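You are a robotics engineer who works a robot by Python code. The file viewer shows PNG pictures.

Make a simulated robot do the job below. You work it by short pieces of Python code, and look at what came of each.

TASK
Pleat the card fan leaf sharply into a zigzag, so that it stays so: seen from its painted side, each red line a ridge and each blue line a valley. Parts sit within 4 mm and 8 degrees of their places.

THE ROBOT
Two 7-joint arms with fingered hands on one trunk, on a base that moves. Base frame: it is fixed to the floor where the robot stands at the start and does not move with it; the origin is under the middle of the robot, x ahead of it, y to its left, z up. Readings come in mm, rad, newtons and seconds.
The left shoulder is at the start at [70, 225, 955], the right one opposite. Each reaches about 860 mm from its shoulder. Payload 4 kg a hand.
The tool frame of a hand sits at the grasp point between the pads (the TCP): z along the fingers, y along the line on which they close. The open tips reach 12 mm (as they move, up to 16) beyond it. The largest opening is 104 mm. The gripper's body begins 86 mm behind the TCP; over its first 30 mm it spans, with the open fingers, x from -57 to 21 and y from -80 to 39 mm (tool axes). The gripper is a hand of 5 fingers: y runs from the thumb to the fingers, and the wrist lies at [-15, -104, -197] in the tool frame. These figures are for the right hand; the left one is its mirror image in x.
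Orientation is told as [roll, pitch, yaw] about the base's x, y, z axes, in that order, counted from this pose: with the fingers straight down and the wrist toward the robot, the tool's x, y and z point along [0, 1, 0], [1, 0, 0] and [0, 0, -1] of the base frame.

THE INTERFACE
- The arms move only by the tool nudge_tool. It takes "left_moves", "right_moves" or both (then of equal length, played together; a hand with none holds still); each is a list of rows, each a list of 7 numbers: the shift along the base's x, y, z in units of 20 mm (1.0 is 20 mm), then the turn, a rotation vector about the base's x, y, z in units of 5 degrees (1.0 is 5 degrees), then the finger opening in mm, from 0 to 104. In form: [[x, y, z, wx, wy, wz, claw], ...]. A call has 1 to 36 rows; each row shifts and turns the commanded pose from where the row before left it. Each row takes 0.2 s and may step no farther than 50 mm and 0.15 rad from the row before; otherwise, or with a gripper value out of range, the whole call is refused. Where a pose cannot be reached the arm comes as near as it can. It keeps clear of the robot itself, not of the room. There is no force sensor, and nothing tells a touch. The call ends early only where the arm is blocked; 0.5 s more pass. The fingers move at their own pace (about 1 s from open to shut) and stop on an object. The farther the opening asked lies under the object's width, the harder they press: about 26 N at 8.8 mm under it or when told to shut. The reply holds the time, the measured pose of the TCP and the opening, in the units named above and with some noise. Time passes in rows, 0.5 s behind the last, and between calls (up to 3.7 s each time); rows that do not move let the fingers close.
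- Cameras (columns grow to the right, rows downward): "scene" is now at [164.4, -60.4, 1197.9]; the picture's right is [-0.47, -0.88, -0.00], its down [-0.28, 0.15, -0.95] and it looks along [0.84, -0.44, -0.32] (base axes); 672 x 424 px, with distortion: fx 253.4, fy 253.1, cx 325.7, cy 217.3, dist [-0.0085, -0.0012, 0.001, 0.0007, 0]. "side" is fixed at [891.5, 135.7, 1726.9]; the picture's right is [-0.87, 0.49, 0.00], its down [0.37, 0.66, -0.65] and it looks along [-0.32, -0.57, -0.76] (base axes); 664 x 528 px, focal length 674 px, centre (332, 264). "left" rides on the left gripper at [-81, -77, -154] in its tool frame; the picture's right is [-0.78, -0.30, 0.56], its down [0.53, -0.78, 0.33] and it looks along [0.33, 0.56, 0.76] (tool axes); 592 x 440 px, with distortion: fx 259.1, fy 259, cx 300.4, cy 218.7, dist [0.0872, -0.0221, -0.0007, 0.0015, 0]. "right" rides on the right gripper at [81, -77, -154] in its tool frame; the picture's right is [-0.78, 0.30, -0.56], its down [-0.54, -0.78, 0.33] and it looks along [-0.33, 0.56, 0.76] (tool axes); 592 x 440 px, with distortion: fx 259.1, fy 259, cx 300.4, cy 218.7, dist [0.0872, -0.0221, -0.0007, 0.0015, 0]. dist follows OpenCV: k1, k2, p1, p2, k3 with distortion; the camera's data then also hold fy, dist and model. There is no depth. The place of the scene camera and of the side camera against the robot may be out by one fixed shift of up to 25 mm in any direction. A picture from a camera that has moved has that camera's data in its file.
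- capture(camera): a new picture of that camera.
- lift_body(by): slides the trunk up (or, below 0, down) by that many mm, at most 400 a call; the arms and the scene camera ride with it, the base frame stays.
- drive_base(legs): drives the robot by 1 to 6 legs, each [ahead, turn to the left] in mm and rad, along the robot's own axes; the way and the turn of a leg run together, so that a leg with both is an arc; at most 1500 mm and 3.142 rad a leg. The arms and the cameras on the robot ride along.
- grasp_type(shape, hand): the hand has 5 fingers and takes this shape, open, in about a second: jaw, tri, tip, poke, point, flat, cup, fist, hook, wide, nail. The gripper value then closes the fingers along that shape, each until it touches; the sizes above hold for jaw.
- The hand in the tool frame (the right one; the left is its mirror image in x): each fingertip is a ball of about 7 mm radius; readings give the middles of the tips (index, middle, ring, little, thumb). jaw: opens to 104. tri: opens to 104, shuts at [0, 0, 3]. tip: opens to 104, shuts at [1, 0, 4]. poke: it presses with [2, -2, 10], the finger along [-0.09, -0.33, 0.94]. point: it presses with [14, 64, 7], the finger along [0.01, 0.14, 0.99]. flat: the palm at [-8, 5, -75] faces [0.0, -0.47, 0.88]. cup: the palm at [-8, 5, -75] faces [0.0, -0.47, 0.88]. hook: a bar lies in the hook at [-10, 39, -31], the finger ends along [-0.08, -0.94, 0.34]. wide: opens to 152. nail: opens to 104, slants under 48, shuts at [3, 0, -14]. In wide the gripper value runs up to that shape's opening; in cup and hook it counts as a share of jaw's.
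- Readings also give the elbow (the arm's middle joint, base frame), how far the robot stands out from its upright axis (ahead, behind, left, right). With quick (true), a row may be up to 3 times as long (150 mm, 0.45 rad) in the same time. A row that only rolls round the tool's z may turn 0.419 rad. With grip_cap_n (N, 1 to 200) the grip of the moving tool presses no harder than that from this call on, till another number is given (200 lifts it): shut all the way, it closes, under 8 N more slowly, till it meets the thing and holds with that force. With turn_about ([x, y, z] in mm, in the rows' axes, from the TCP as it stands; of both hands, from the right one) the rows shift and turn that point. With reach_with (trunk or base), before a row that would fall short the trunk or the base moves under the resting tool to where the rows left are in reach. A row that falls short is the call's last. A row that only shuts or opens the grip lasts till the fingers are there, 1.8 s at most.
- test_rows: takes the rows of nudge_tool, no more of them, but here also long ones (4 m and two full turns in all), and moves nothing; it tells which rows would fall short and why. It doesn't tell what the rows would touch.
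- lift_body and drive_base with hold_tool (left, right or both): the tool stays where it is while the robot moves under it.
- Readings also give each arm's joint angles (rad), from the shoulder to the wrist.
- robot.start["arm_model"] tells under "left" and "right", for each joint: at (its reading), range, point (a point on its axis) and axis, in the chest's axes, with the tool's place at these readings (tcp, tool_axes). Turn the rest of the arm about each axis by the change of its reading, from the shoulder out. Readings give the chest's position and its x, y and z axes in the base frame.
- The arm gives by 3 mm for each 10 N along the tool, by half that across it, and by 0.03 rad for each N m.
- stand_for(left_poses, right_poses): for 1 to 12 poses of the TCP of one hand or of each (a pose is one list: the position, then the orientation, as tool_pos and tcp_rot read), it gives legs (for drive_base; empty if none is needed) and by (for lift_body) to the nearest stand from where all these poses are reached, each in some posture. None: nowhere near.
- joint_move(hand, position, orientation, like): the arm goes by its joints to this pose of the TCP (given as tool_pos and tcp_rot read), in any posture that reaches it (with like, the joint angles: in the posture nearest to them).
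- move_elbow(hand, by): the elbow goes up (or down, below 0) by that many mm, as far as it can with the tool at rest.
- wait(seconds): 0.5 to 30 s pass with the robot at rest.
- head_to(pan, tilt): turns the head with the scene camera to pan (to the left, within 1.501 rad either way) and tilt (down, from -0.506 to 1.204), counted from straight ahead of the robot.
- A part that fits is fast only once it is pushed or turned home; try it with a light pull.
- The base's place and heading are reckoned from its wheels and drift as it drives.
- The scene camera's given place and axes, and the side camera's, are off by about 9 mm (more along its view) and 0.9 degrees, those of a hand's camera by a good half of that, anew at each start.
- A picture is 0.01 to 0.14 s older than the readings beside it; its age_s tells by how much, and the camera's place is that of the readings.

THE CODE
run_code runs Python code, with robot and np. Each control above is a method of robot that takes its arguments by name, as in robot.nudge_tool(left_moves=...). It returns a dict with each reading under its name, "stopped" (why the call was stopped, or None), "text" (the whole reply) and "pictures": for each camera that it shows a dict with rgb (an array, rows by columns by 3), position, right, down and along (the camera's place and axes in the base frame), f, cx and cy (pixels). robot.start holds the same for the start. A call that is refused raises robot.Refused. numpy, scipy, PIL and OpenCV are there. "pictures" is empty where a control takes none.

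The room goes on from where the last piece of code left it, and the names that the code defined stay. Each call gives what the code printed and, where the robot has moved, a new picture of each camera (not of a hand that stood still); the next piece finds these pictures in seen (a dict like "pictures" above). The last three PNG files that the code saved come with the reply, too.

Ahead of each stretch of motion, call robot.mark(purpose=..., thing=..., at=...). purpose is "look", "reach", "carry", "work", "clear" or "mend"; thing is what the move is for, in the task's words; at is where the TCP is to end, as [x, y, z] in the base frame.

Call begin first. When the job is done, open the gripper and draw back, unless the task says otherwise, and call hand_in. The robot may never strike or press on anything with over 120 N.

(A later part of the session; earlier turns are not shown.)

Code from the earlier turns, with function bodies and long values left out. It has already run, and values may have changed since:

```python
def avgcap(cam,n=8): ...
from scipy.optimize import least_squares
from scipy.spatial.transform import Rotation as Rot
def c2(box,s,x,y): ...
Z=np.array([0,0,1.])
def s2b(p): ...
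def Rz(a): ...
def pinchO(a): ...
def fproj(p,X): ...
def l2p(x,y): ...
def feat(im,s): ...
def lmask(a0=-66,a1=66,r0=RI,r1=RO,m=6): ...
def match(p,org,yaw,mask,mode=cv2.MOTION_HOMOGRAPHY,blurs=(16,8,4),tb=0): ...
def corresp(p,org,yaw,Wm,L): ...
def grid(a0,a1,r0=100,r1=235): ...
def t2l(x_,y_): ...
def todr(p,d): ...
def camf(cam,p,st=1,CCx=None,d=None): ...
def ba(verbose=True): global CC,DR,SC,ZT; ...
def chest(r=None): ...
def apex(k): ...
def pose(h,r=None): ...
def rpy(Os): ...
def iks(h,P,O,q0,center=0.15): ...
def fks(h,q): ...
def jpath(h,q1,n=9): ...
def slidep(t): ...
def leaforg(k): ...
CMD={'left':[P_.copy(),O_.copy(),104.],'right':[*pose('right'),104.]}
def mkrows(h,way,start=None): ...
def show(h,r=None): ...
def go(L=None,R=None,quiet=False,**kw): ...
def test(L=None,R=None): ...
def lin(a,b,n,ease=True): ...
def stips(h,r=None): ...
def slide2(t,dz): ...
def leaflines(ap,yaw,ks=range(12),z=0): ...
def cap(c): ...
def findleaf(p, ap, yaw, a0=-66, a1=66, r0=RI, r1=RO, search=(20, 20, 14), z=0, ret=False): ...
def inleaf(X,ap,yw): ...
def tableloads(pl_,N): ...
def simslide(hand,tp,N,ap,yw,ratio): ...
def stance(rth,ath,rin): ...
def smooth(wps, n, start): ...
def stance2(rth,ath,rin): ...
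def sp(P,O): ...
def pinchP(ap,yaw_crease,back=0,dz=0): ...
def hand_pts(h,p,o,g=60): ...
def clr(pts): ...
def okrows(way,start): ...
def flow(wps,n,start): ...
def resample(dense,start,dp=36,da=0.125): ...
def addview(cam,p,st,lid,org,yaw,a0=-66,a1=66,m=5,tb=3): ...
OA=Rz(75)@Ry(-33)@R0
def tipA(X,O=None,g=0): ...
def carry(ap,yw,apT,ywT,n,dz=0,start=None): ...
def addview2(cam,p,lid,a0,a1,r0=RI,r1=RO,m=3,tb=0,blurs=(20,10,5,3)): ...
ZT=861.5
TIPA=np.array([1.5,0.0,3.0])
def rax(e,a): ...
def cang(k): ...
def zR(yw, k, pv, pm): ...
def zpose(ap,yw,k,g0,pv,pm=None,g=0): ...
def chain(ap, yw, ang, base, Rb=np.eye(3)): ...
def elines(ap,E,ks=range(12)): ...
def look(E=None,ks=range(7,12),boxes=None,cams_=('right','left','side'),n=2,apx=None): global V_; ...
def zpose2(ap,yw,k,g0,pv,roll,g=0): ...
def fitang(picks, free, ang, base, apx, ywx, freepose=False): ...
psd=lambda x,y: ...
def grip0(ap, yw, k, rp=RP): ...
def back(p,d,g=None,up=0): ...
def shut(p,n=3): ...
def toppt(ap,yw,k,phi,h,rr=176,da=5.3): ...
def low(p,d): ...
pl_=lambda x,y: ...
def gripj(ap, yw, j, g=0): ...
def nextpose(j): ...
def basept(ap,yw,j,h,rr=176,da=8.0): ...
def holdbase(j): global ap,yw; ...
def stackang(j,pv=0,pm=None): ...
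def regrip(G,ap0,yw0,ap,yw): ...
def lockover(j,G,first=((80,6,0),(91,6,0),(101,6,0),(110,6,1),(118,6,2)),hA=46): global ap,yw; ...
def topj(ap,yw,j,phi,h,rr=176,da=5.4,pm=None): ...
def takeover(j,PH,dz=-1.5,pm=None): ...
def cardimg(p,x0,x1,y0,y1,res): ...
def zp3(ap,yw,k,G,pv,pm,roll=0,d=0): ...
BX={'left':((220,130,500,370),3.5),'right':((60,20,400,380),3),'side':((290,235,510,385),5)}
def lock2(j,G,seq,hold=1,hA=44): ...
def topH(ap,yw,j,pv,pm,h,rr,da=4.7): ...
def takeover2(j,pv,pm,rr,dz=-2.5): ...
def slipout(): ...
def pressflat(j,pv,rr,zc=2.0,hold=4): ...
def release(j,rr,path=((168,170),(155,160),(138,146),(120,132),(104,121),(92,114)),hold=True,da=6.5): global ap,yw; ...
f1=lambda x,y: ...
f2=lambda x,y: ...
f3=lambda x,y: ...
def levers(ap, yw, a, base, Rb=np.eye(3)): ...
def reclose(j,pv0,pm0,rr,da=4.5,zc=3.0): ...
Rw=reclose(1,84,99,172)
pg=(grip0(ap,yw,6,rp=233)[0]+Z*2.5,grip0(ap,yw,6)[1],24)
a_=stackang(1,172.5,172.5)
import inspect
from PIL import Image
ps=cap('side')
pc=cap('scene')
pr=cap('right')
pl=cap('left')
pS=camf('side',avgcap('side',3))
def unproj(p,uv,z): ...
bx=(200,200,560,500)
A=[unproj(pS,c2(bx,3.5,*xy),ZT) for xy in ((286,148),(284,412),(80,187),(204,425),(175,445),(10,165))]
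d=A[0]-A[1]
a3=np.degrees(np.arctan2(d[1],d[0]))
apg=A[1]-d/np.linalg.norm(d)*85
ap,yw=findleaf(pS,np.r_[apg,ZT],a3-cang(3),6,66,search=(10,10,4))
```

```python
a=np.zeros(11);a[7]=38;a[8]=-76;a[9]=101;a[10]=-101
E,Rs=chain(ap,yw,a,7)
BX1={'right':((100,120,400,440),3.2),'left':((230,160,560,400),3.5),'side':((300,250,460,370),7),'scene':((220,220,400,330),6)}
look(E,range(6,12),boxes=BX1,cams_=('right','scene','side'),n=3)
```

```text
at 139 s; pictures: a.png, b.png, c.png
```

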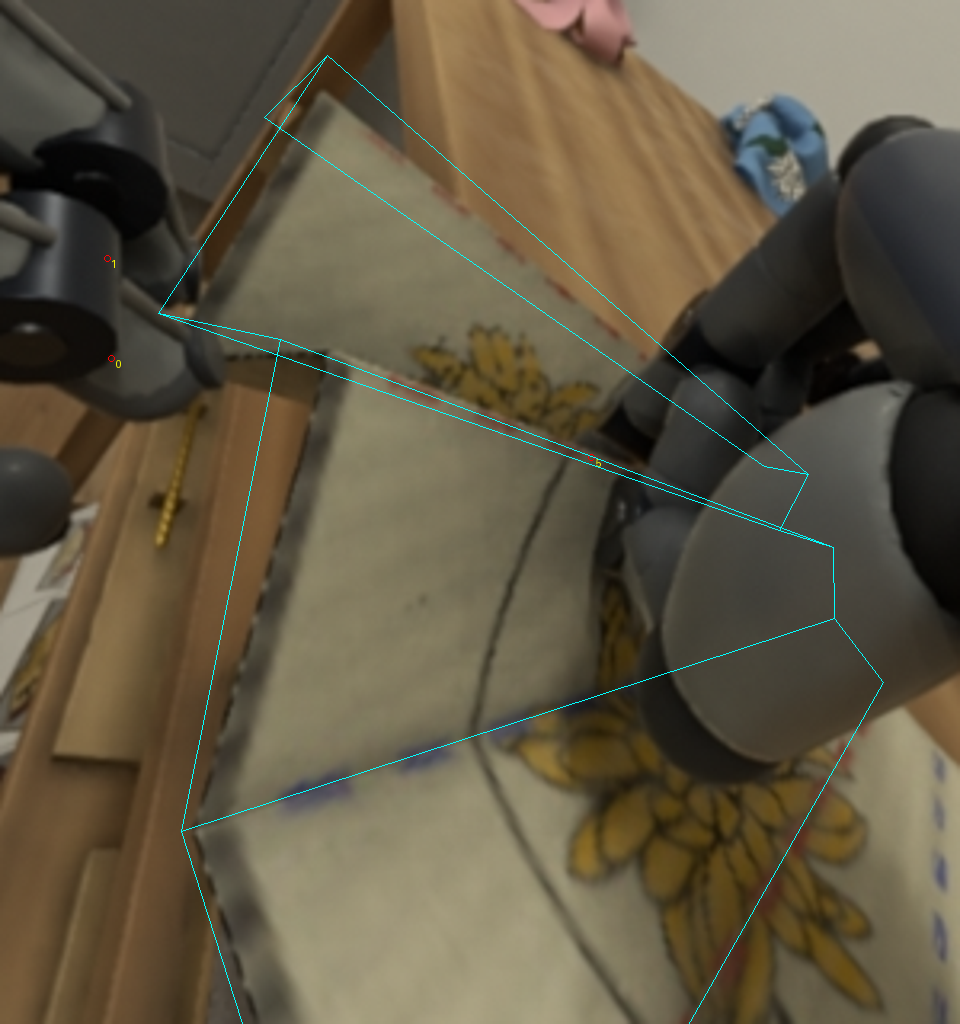

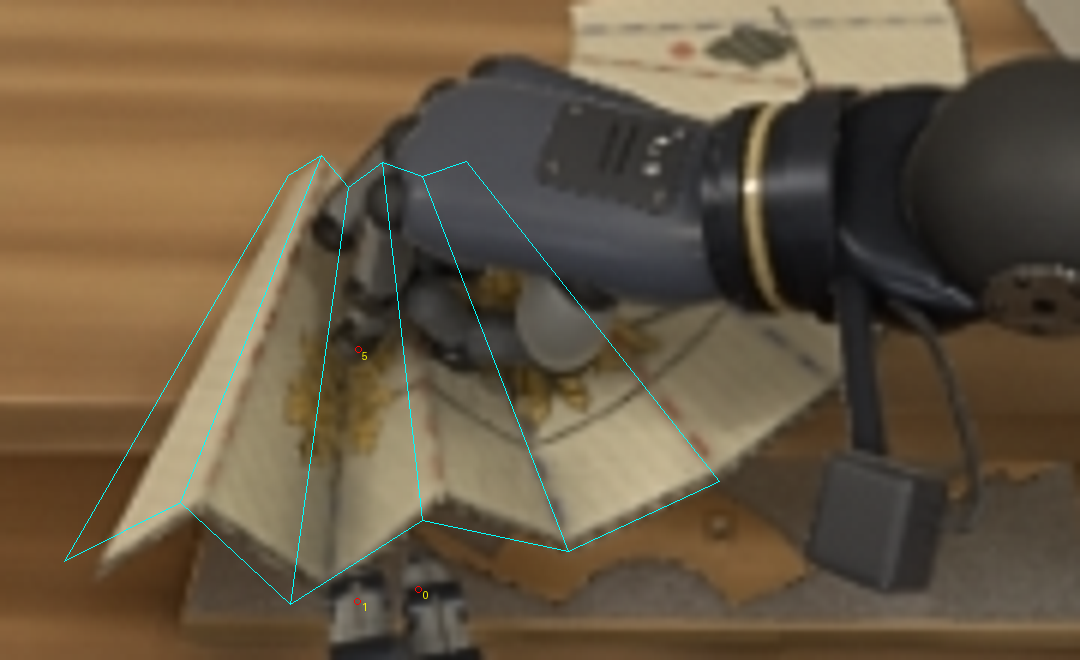

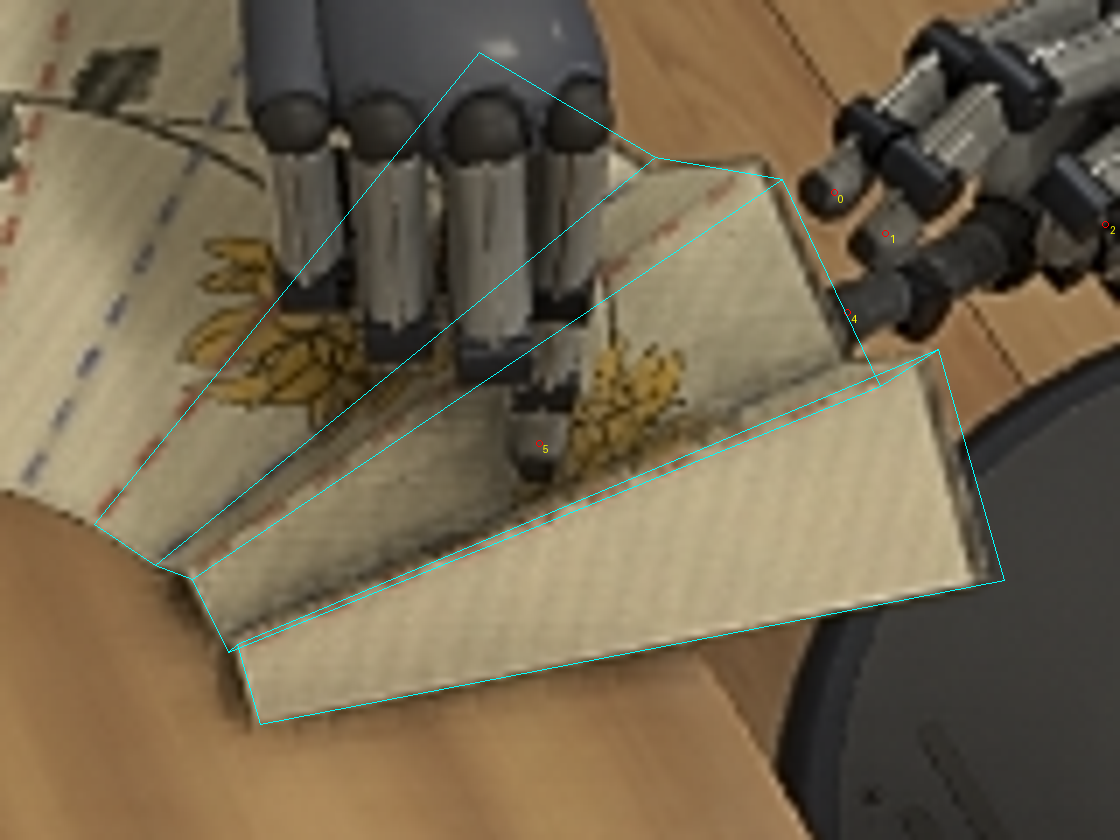

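```python
R_=lambda x,y:c2(*BX1['right'],x,y);S_=lambda x,y:c2(*BX1['side'],x,y);C_=lambda x,y:c2(*BX1['scene'],x,y)
pk=[(V_['right'],7,250,R_(193,831)),(V_['right'],8,250,R_(324,351)),(V_['right'],10,250,R_(318,90)),
(V_['side'],8,250,S_(766,157)),(V_['side'],10,250,S_(925,349)),(V_['side'],11,250,S_(988,574)),(V_['side'],11,85,S_(254,722)),(V_['side'],9,250,S_(850,358)),
(V_['scene'],7,250,C_(572,556)),(V_['scene'],8,250,C_(442,503)),(V_['scene'],9,250,C_(326,594)),(V_['scene'],10,250,C_(200,511)),(V_['scene'],11,250,C_(98,577))]
a1,p1,Rb=fitang(pk,[7,8,9,10],a,7,ap,yw,freepose=1.0)
E,Rs=chain(p1,yw,a1,7,Rb)
print(p1,[ (k,inleaf(p1+250*E[k],ap,yw)[0].round(1).tolist()) for k in range(7,12)])
n11=Rs[11]@Z;print(n11,np.degrees(np.arccos(n11[2])))
print(levers(ap,yw,a1,7))
print(robot.start['arm_model']['left'])
```

```text
angles [ 4.700e+01 -9.360e+01  1.023e+02 -9.910e+01  1.700e+00  4.000e-01
 -0.000e+00  1.000e-01 -3.000e-01 -1.000e-01] res [-0.4  0.7  0.1 -0.8 -0.3 -0.4 -0.8  0.1 -0.3 -0.1 -0.7  0.  -0.4  0.3
 -0.2  0.2 -1.1 -1.2 -0.6 -0.4  0.1  0.8  0.  -0.3 -0.3 -0. ]
[ 716.77621414 -298.97918461  861.45467316] [(7, [248.2, -18.0, -1.6]), (8, [245.6, -26.3, 36.4]), (9, [248.2, -34.5, -2.1]), (10, [245.0, -41.6, 40.3]), (11, [248.4, -50.1, 3.1])]
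[0.1409294  0.70316495 0.69692034] 45.819558338707076
{7: -5.140638874406646, 8: -2.8210070296961716, 9: -1.210913000065219, 10: -0.3438830342060884}
{'at': [2.40157, -0.08203, -1.34722, 0.85975, -1.56434, 1.84778, -2.178], 'range': [[-1.15192, 2.96706], [-0.40143, 2.56563], [-2.56563, 2.56563], [0.03491, 2.51327], [-2.86234, 2.86234], [-2.00713, 2.00713], [-3.00197, 3.00197]], 'point': [[69.9, 155.2, 0.0], [69.9, 225.2, 0.0], [136.4, 217.1, 72.9], [287.2, 178.8, 244.7], [327.4, 111.8, 309.2], [385.1, -54.6, 424.9], [418.2, -54.7, 381.0]], 'axis': [[0.0, -1.0, 0.0002], [-0.7386, 0.0001, 0.6742], [-0.6719, 0.0819, -0.7361], [0.7079, -0.221, -0.6708], [-0.2736, 0.7898, -0.549], [0.6557, 0.5707, 0.4942], [-0.602, 0.0002, 0.7985]], 'slides': [False, False, False, False, False, False, False], 'tcp': [489.6, -69.7, 227.7], 'tool_axes': [[0.0, 1.0, -0.0003], [1.0, 0.0, 0.0003], [0.0003, -0.0003, -1.0]]}
at 139 s; pictures: none, as the robot has not moved
```

```python
apF=p1.copy();apF[2]=ZT
RH=Rs[11]@Rz(-yw)
G=grip0(apF,yw,10,rp=235)
pg=(apF+RH@(G[0]-apF),RH@G[1],19)
pre=back(pg,34,20)
c=CMD['left']
mid=lin(back(c,12),back(pre,8),2,ease=False)[0]
Lw=flow([mid,pre],9,c)+[back(pg,22,19),back(pg,9,19),pg]
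print(len(Lw));test(L=Lw)
for w in Lw:
    T=w[0]+np.array([[-8.5,17,3.8],[8.3,18,3.5],[0,-19,2.7]])@w[1].T
    print(inleaf(T,apF,yw).round(0).tolist())
apT,ywT=nextpose(0);print(apT,ywT)
GT=grip0(apT,ywT,10,rp=235)
pT=zp3(apT,ywT,9,GT,101,100,4,2)
test(L=Lw+lin(pg,pT,10))
```

```text
12
every row is in reach
left fingertips at the last pose, as now bent (base frame): [[457.0, -316.0, 901.0], [459.0, -302.0, 889.0], [397.0, -297.0, 865.0], [391.0, -288.0, 857.0], [449.0, -335.0, 869.0]]
[[265.0, -30.0, 22.0], [267.0, -34.0, 22.0], [267.0, -32.0, -14.0]]
[[268.0, -32.0, 25.0], [270.0, -36.0, 23.0], [271.0, -33.0, -12.0]]
[[270.0, -34.0, 28.0], [272.0, -38.0, 25.0], [273.0, -34.0, -9.0]]
[[271.0, -36.0, 31.0], [273.0, -40.0, 26.0], [274.0, -36.0, -6.0]]
[[270.0, -39.0, 33.0], [272.0, -42.0, 27.0], [274.0, -37.0, -3.0]]
[[270.0, -41.0, 35.0], [272.0, -44.0, 28.0], [274.0, -38.0, 0.0]]
[[269.0, -43.0, 37.0], [271.0, -46.0, 29.0], [273.0, -40.0, 3.0]]
[[268.0, -45.0, 39.0], [270.0, -48.0, 29.0], [272.0, -41.0, 7.0]]
[[266.0, -47.0, 41.0], [268.0, -50.0, 30.0], [270.0, -43.0, 10.0]]
[[254.0, -47.0, 40.0], [256.0, -50.0, 29.0], [258.0, -43.0, 9.0]]
[[241.0, -47.0, 39.0], [243.0, -50.0, 28.0], [245.0, -42.0, 8.0]]
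[[232.0, -47.0, 38.0], [234.0, -50.0, 27.0], [236.0, -42.0, 7.0]]
[ 735.  -200.   861.5] -136
every row is in reach
left fingertips at the last pose, as now bent (base frame): [[486.0, -252.0, 926.0], [489.0, -234.0, 925.0], [428.0, -212.0, 911.0], [422.0, -200.0, 911.0], [478.0, -245.0, 888.0]]
at 139 s; pictures: scene, side
```

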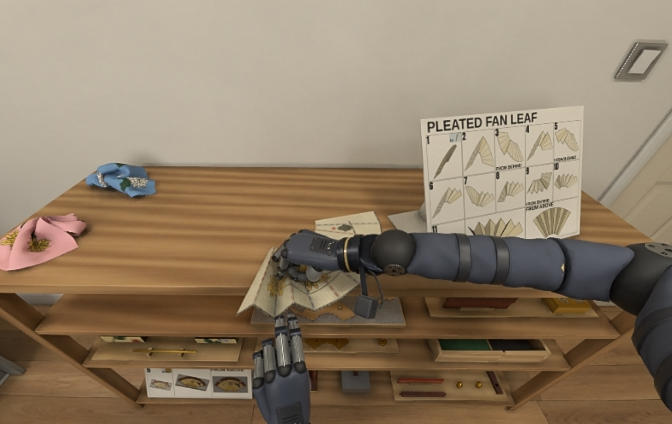

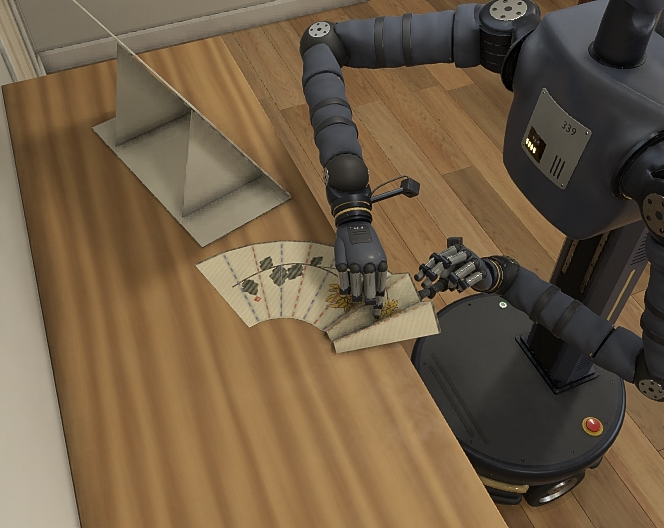

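```python
robot.mark(purpose="mend",thing="end panel of the fan leaf",at=s2b(pg[0]).round(0).tolist())
go(L=Lw)
print(inleaf(stips('left'),apF,yw).round(1))
T=stips('left');n=RH@Z;print('dist to panel',((T-apF)@n).round(1))
E,Rs=chain(apF,yw,a1,7)
look(E,range(7,12),boxes=BX1,cams_=('right','left','side'),apx=apF)
```

```text
left P [ 480.9 -272.3  885.3] lag [-0.2  0.7  3.1] rot [-0.2  0.2 -0.1] w 19.8 q [-0.075, 0.52, -1.065, 2.229, 1.405, 1.48, -0.841]
   tips [[-8.4, 15.3, 4.2], [8.6, 16.9, 4.5], [24.8, -6.3, -54.9], [35.9, -7.8, -61.9], [0.5, -17.7, 2.9]]
["left joints allow a turn about the tool's z of: [2.094, -0.873]"]
[[231.7 -47.   40. ]
 [233.  -50.2  29. ]
 [294.3 -48.2   6.7]
 [302.4 -49.4  -1.6]
 [235.9 -42.7  10.9]]
dist to panel [ 17.4  19.   -4.1  -5.6 -15.6]
at 142 s; pictures: scene, right, left, side, a.png, b.png, c.png
```

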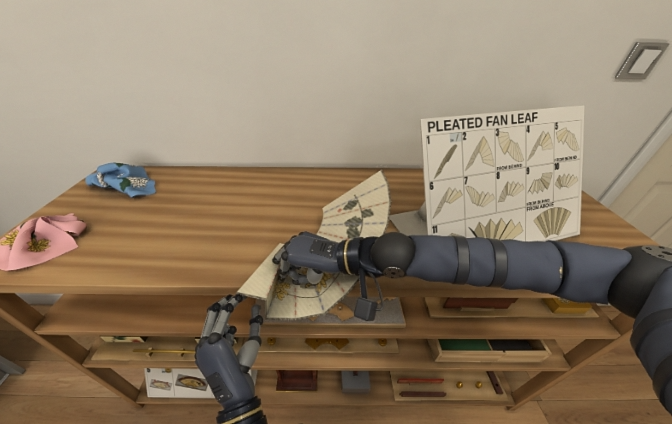

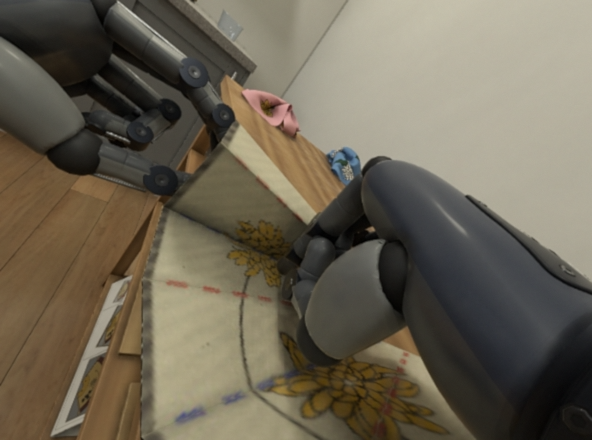

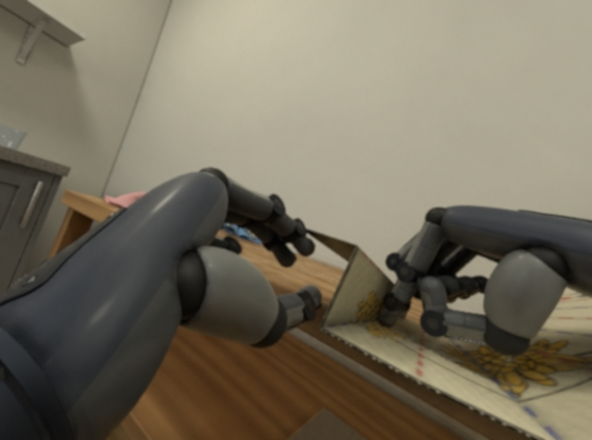

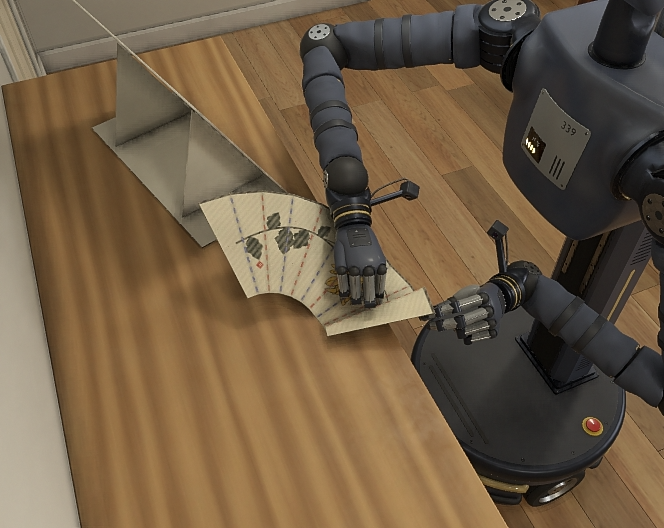

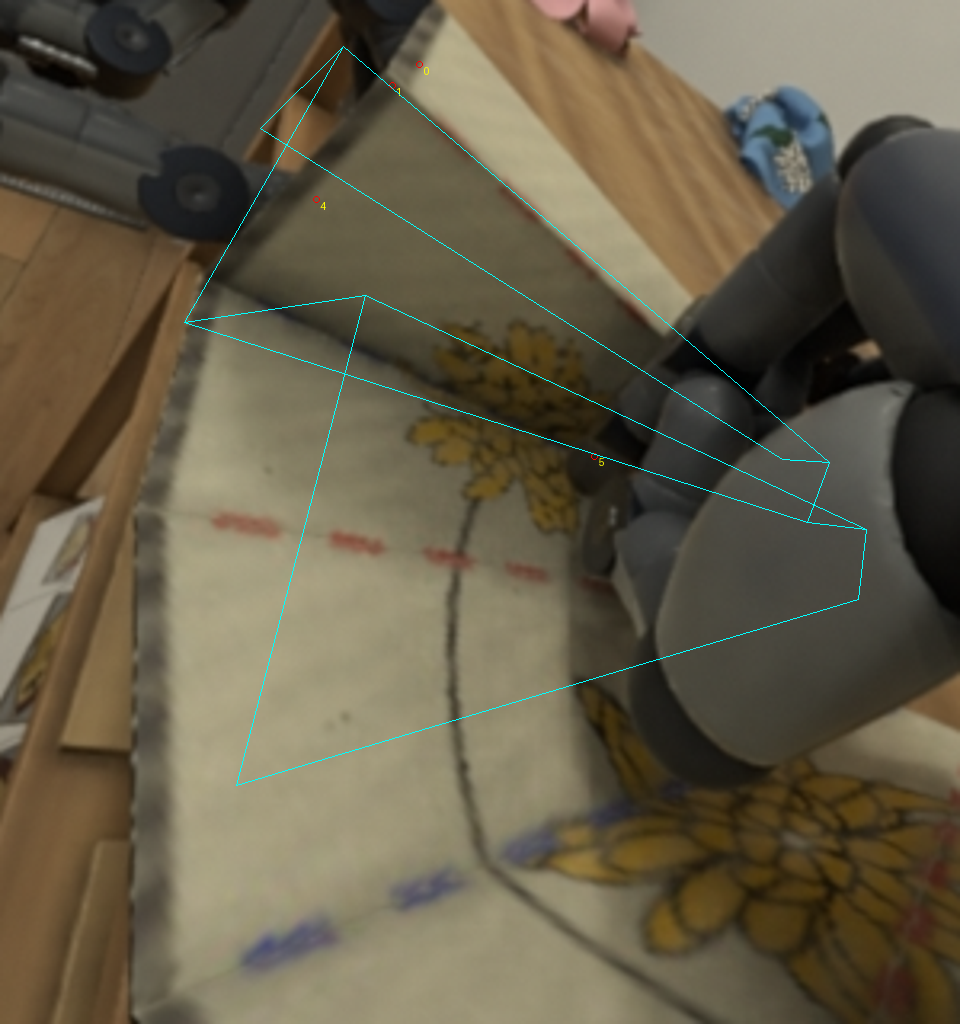

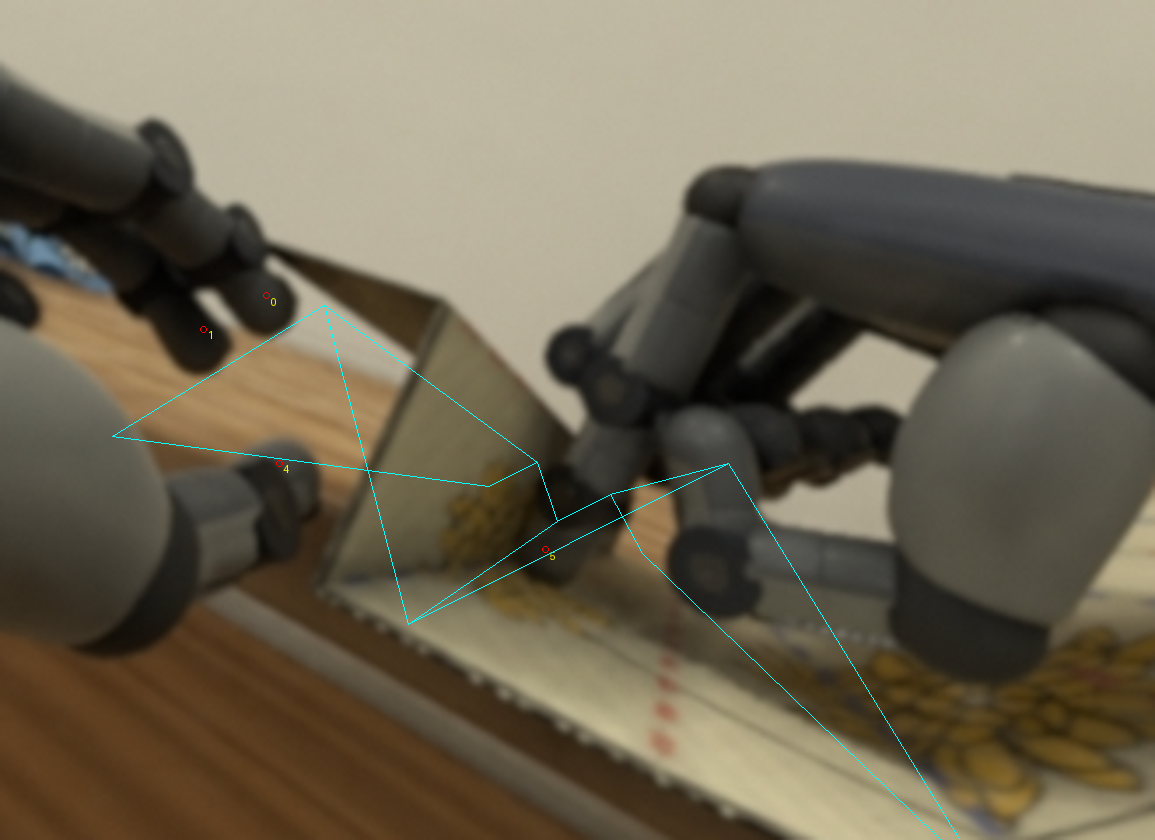

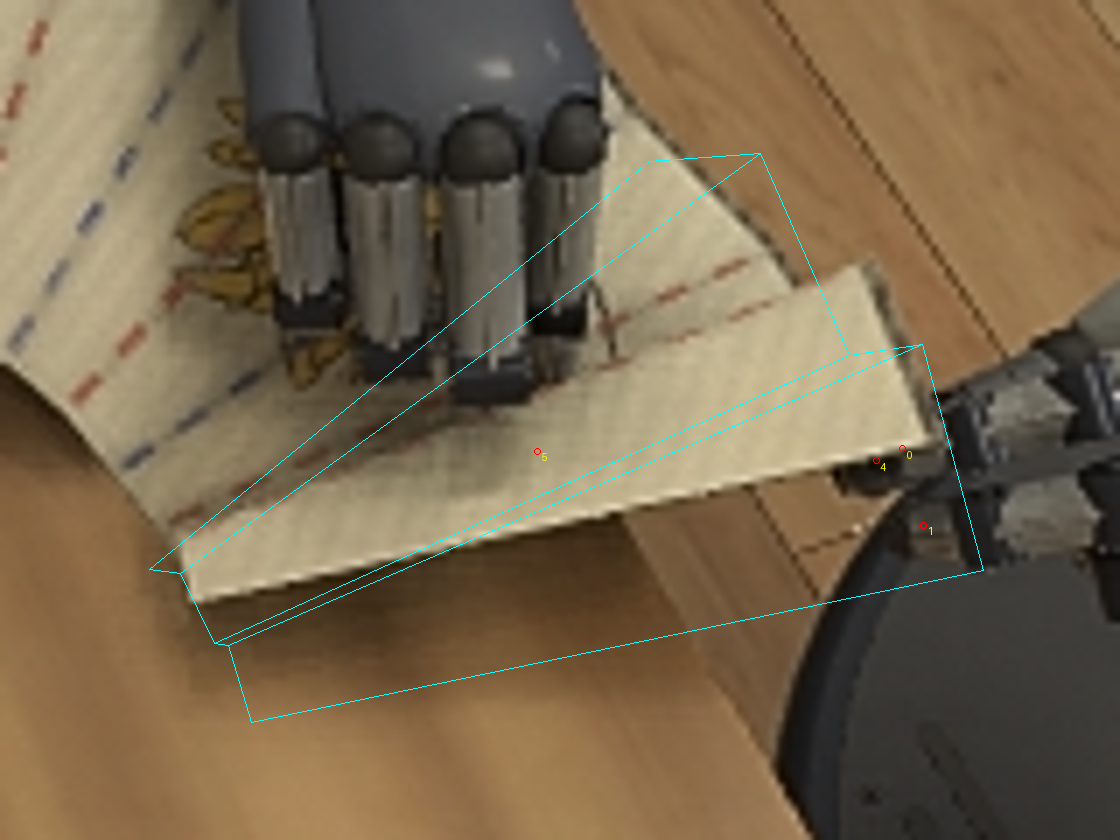

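```python
L_=lambda x,y:c2(*BX1['left'],x,y)
pk=[(V_['right'],9,250,R_(197,277)),(V_['right'],8,250,R_(135,511)),(V_['right'],7,250,R_(133,1020)),
(V_['side'],10,250,S_(868,258)),(V_['side'],11,250,S_(945,440)),(V_['side'],11,85,S_(190,602)),(V_['side'],0,250,(200.5,203.5)),(V_['side'],0,85,(247,297)),
(V_['left'],9,250,L_(316,587)),(V_['left'],10,250,L_(440,297)),(V_['left'],11,250,L_(266,243))]
a=np.zeros(11);a[7]=30;a[8]=-5;a[9]=101;a[10]=-101
a2,p2,Rb=fitang(pk,[7,8,9,10],a,9,apF,yw,freepose=0.1)
E,Rs=chain(p2,yw,a2,9,Rb)
print(p2,[ (k,inleaf(p2+250*E[k],apF,yw)[0].round(1).tolist()) for k in range(0,12)])
show('right')
look(E,range(0,12),boxes={'side':((170,170,460,370),4),'right':((100,60,460,440),2.6),'scene':((200,150,420,340),5)},cams_=('right','scene','side'),apx=p2)
```

```text
angles [ 33.4   0.7  96.4 -95.4   0.3 -32.5   0.6   0.2  -0.7  -3.6] res [ 1.  -0.2 -0.7 -0.4  0.1  0.2  0.4  0.1  0.   1.1 -0.2  0.4 -3.8 -1.9
 -0.7  0.7 -0.3  0.3  2.1  0.5 -9.  -1.1]
[ 717.10683752 -331.44517037  862.05060926] [(0, [239.5, 59.5, 140.1]), (1, [244.1, 47.2, 133.5]), (2, [250.1, 35.5, 121.0]), (3, [256.4, 24.5, 103.3]), (4, [261.7, 14.1, 81.1]), (5, [264.8, 4.2, 55.4]), (6, [264.9, -5.4, 27.3]), (7, [261.4, -14.8, -2.0]), (8, [254.9, -26.3, -2.7]), (9, [248.2, -38.1, -2.6]), (10, [244.3, -36.6, 49.1]), (11, [237.3, -48.9, 49.2])]
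right P [ 548.4 -322.9  868.5] lag [-2.7  0.3  1.5] rot [ 0.2 -0.  -0. ] w 0.0 q [1.347, 0.63, -1.653, 1.953, 1.182, -0.218, 0.147]
   tips [[2.2, -0.3, 2.5], [-8.9, -4.0, -46.4], [-24.0, -7.1, -54.7], [-37.3, -8.5, -61.3], [5.8, -3.3, -41.0]]
at 142 s; pictures: a.png, b.png, c.png
```

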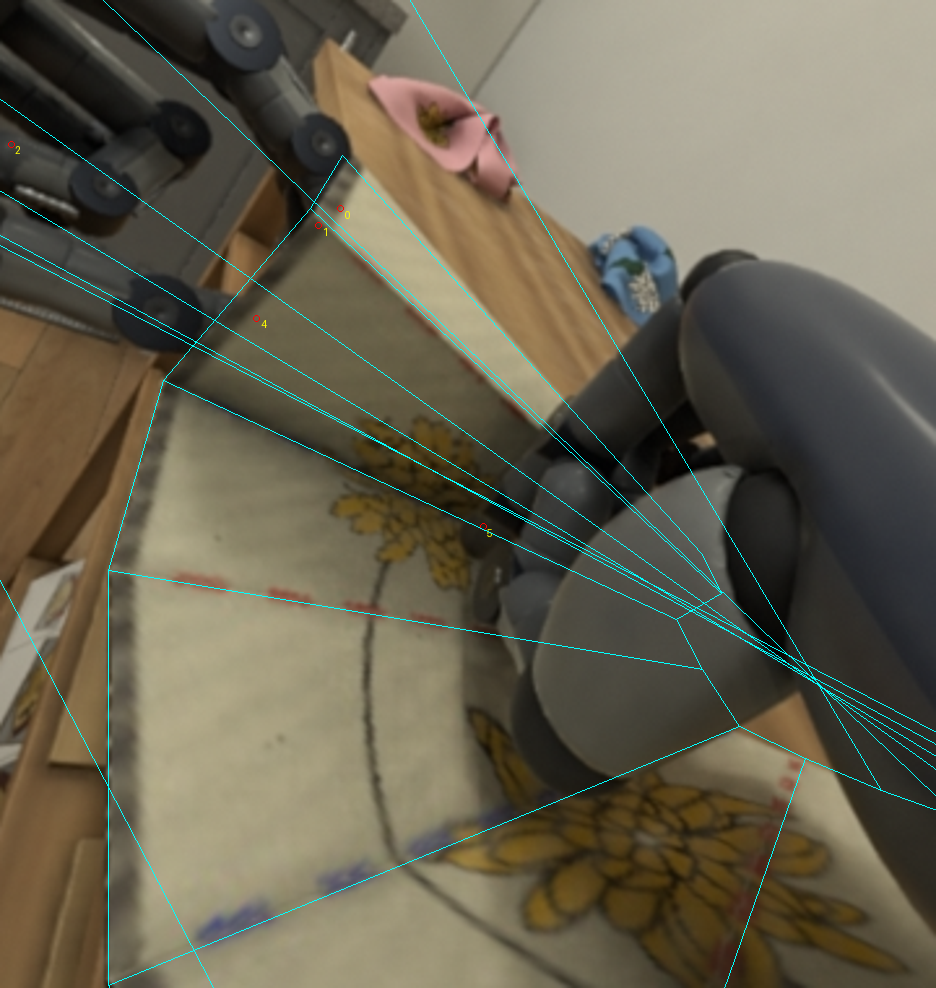

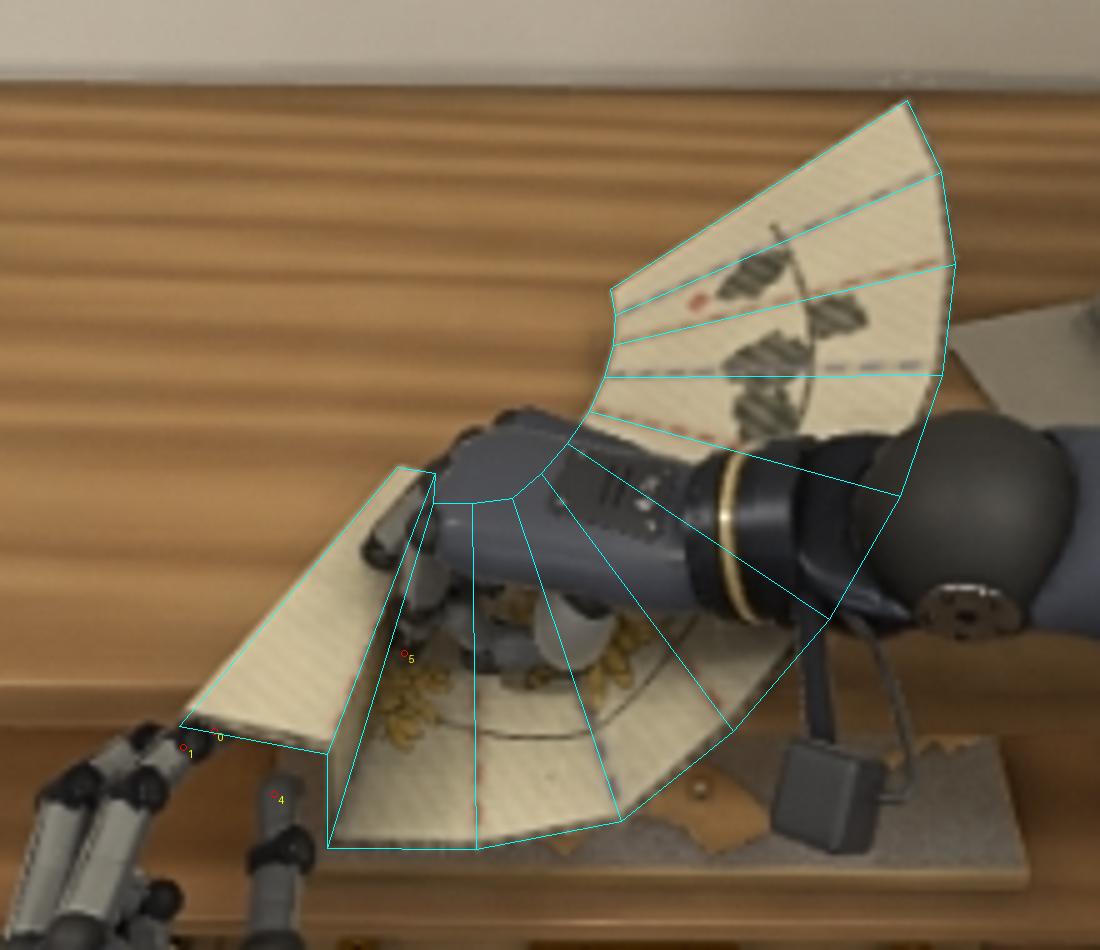

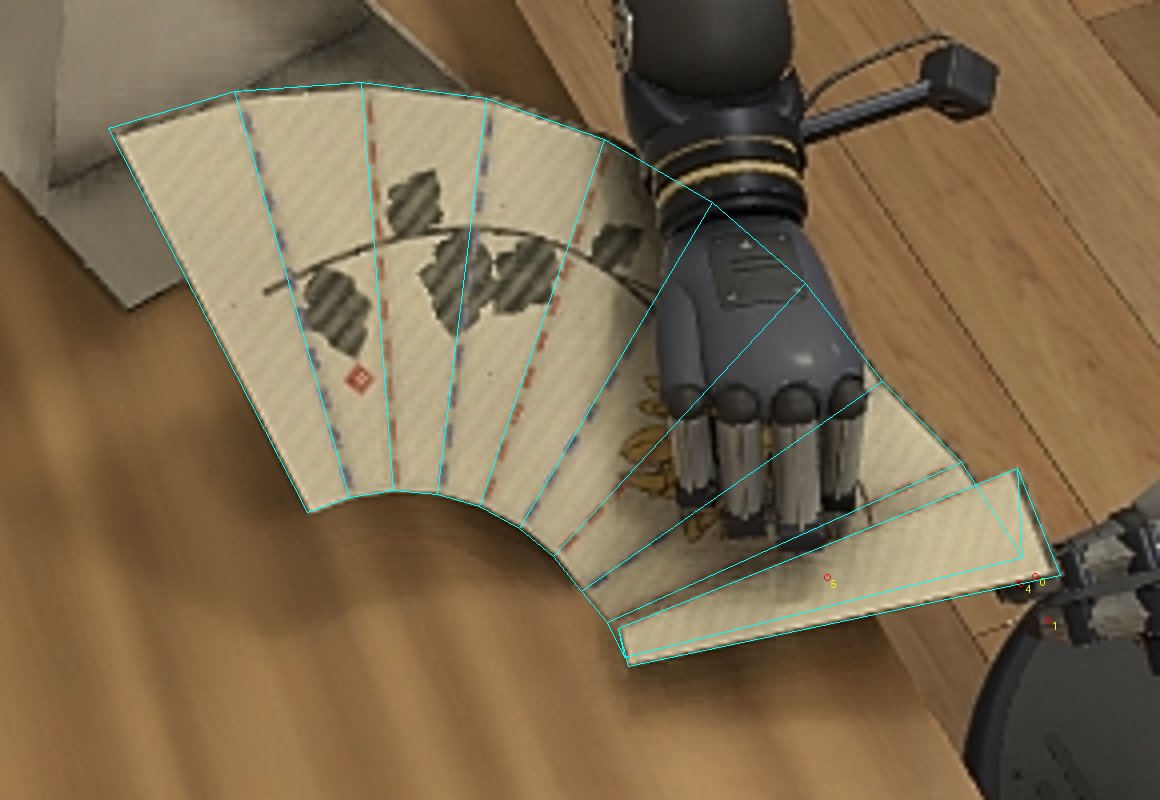

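```python
a2,p2,Rb=fitang(pk[:-1],[7,8,9,10],a2,9,p2,yw-3.6,freepose=0.3)
yw=yw-3.6+np.degrees(Rot.from_matrix(Rb).as_rotvec()[2]);ap=np.r_[p2[:2],ZT];print(ap,yw)
print(inleaf(stips('right'),ap,yw).round(1));print(inleaf(stips('left'),ap,yw).round(1))
G=grip0(ap,yw,10,rp=235)
pg=zpose(ap,yw,9,G,98,98,g=24);pre=back(pg,35,24)
c=CMD['left']
Lw=[back(c,12,20),back(c,28,22)]
Lw+=flow([lin(back(c,42),back(pre,8),2,ease=False)[0],pre],8,Lw[-1])
for w in Lw:
    T=w[0]+np.array([[-8.5,17,3.8],[8.3,18,3.5],[0,-19,2.7]])@w[1].T
    print(inleaf(T,ap,yw).round(0).tolist())
print(robot.test_rows(left_moves=mkrows('left',Lw+[pg]))['text'])
```

```text
angles [ 34.    0.5  95.2 -89.5  -0.    0.6   0.3   0.2  -0.8   0.1] res [ 0.8 -0.3 -0.6 -0.4  0.1  0.3  0.8  0.6  0.  -0.1 -0.2  0.2 -3.6 -1.9
 -0.5  0.8 -0.6  0.4  0.3 -0. ]
[ 717.08782033 -330.83091208  861.5       ] -144.22053515553162
[[170.8 -39.    4.7]
 [169.  -28.2  43.6]
 [158.3 -23.7  48.8]
 [148.9 -19.8  53.6]
 [181.4 -31.   39.5]]
[[238.4 -51.1  40. ]
 [241.4 -54.1  29. ]
 [301.2 -50.7   6.7]
 [309.9 -51.7  -1.6]
 [240.3 -46.8  10.9]]
[[250.0, -51.0, 39.0], [254.0, -54.0, 28.0], [252.0, -46.0, 8.0]]
[[266.0, -50.0, 41.0], [269.0, -53.0, 30.0], [268.0, -46.0, 10.0]]
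[[270.0, -49.0, 46.0], [273.0, -52.0, 36.0], [273.0, -46.0, 13.0]]
[[272.0, -49.0, 51.0], [275.0, -52.0, 42.0], [276.0, -46.0, 17.0]]
[[273.0, -48.0, 55.0], [276.0, -51.0, 48.0], [278.0, -46.0, 20.0]]
[[273.0, -47.0, 59.0], [276.0, -51.0, 53.0], [279.0, -46.0, 23.0]]
[[272.0, -47.0, 63.0], [274.0, -50.0, 59.0], [279.0, -46.0, 26.0]]
[[269.0, -46.0, 66.0], [271.0, -49.0, 63.0], [277.0, -46.0, 30.0]]
[[265.0, -45.0, 69.0], [266.0, -49.0, 68.0], [273.0, -46.0, 33.0]]
[[260.0, -45.0, 72.0], [260.0, -48.0, 72.0], [269.0, -46.0, 36.0]]
every row is in reach
left fingertips at the last pose, as now bent (base frame): [[460.0, -347.0, 925.0], [465.0, -330.0, 926.0], [410.0, -297.0, 914.0], [406.0, -285.0, 915.0], [455.0, -337.0, 892.0]]
at 142 s; pictures: scene, side
```

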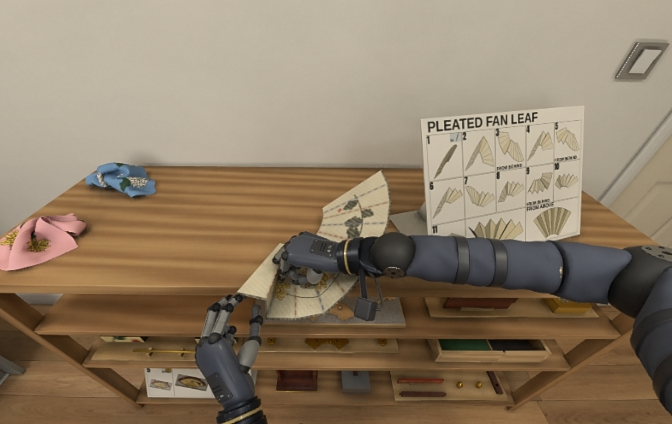

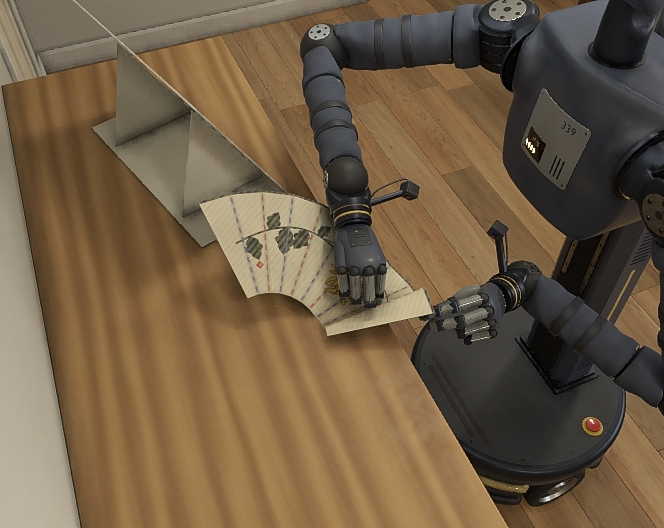

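```python
robot.mark(purpose="mend",thing="end panel of the fan leaf",at=s2b(pg[0]).round(0).tolist())
go(L=Lw)
a=a2.copy();a[9]=96;a[10]=-100
E,Rs=chain(ap,yw,a,9)
BX2={'side':((170,170,460,370),4),'right':((100,60,460,440),2.6),'left':((220,130,560,400),3.2)}
look(E,range(7,12),boxes=BX2,cams_=('right','left','side'))
```

```text
left P [ 454.3 -282.5  916.9] lag [-0.1 -0.6 -0.1] rot [ 0.  -0.  -0.2] w 23.6 q [-0.086, 0.89, -1.082, 2.464, 1.393, 1.133, -1.372]
   tips [[-8.5, 19.1, 3.8], [8.6, 19.1, 4.4], [24.8, -6.3, -54.9], [35.9, -7.8, -61.9], [-0.1, -20.3, 3.5]]
["left joints allow a turn about the tool's z of: [0.349, -0.524]"]
at 144 s; pictures: scene, left, side, a.png, b.png, c.png
```

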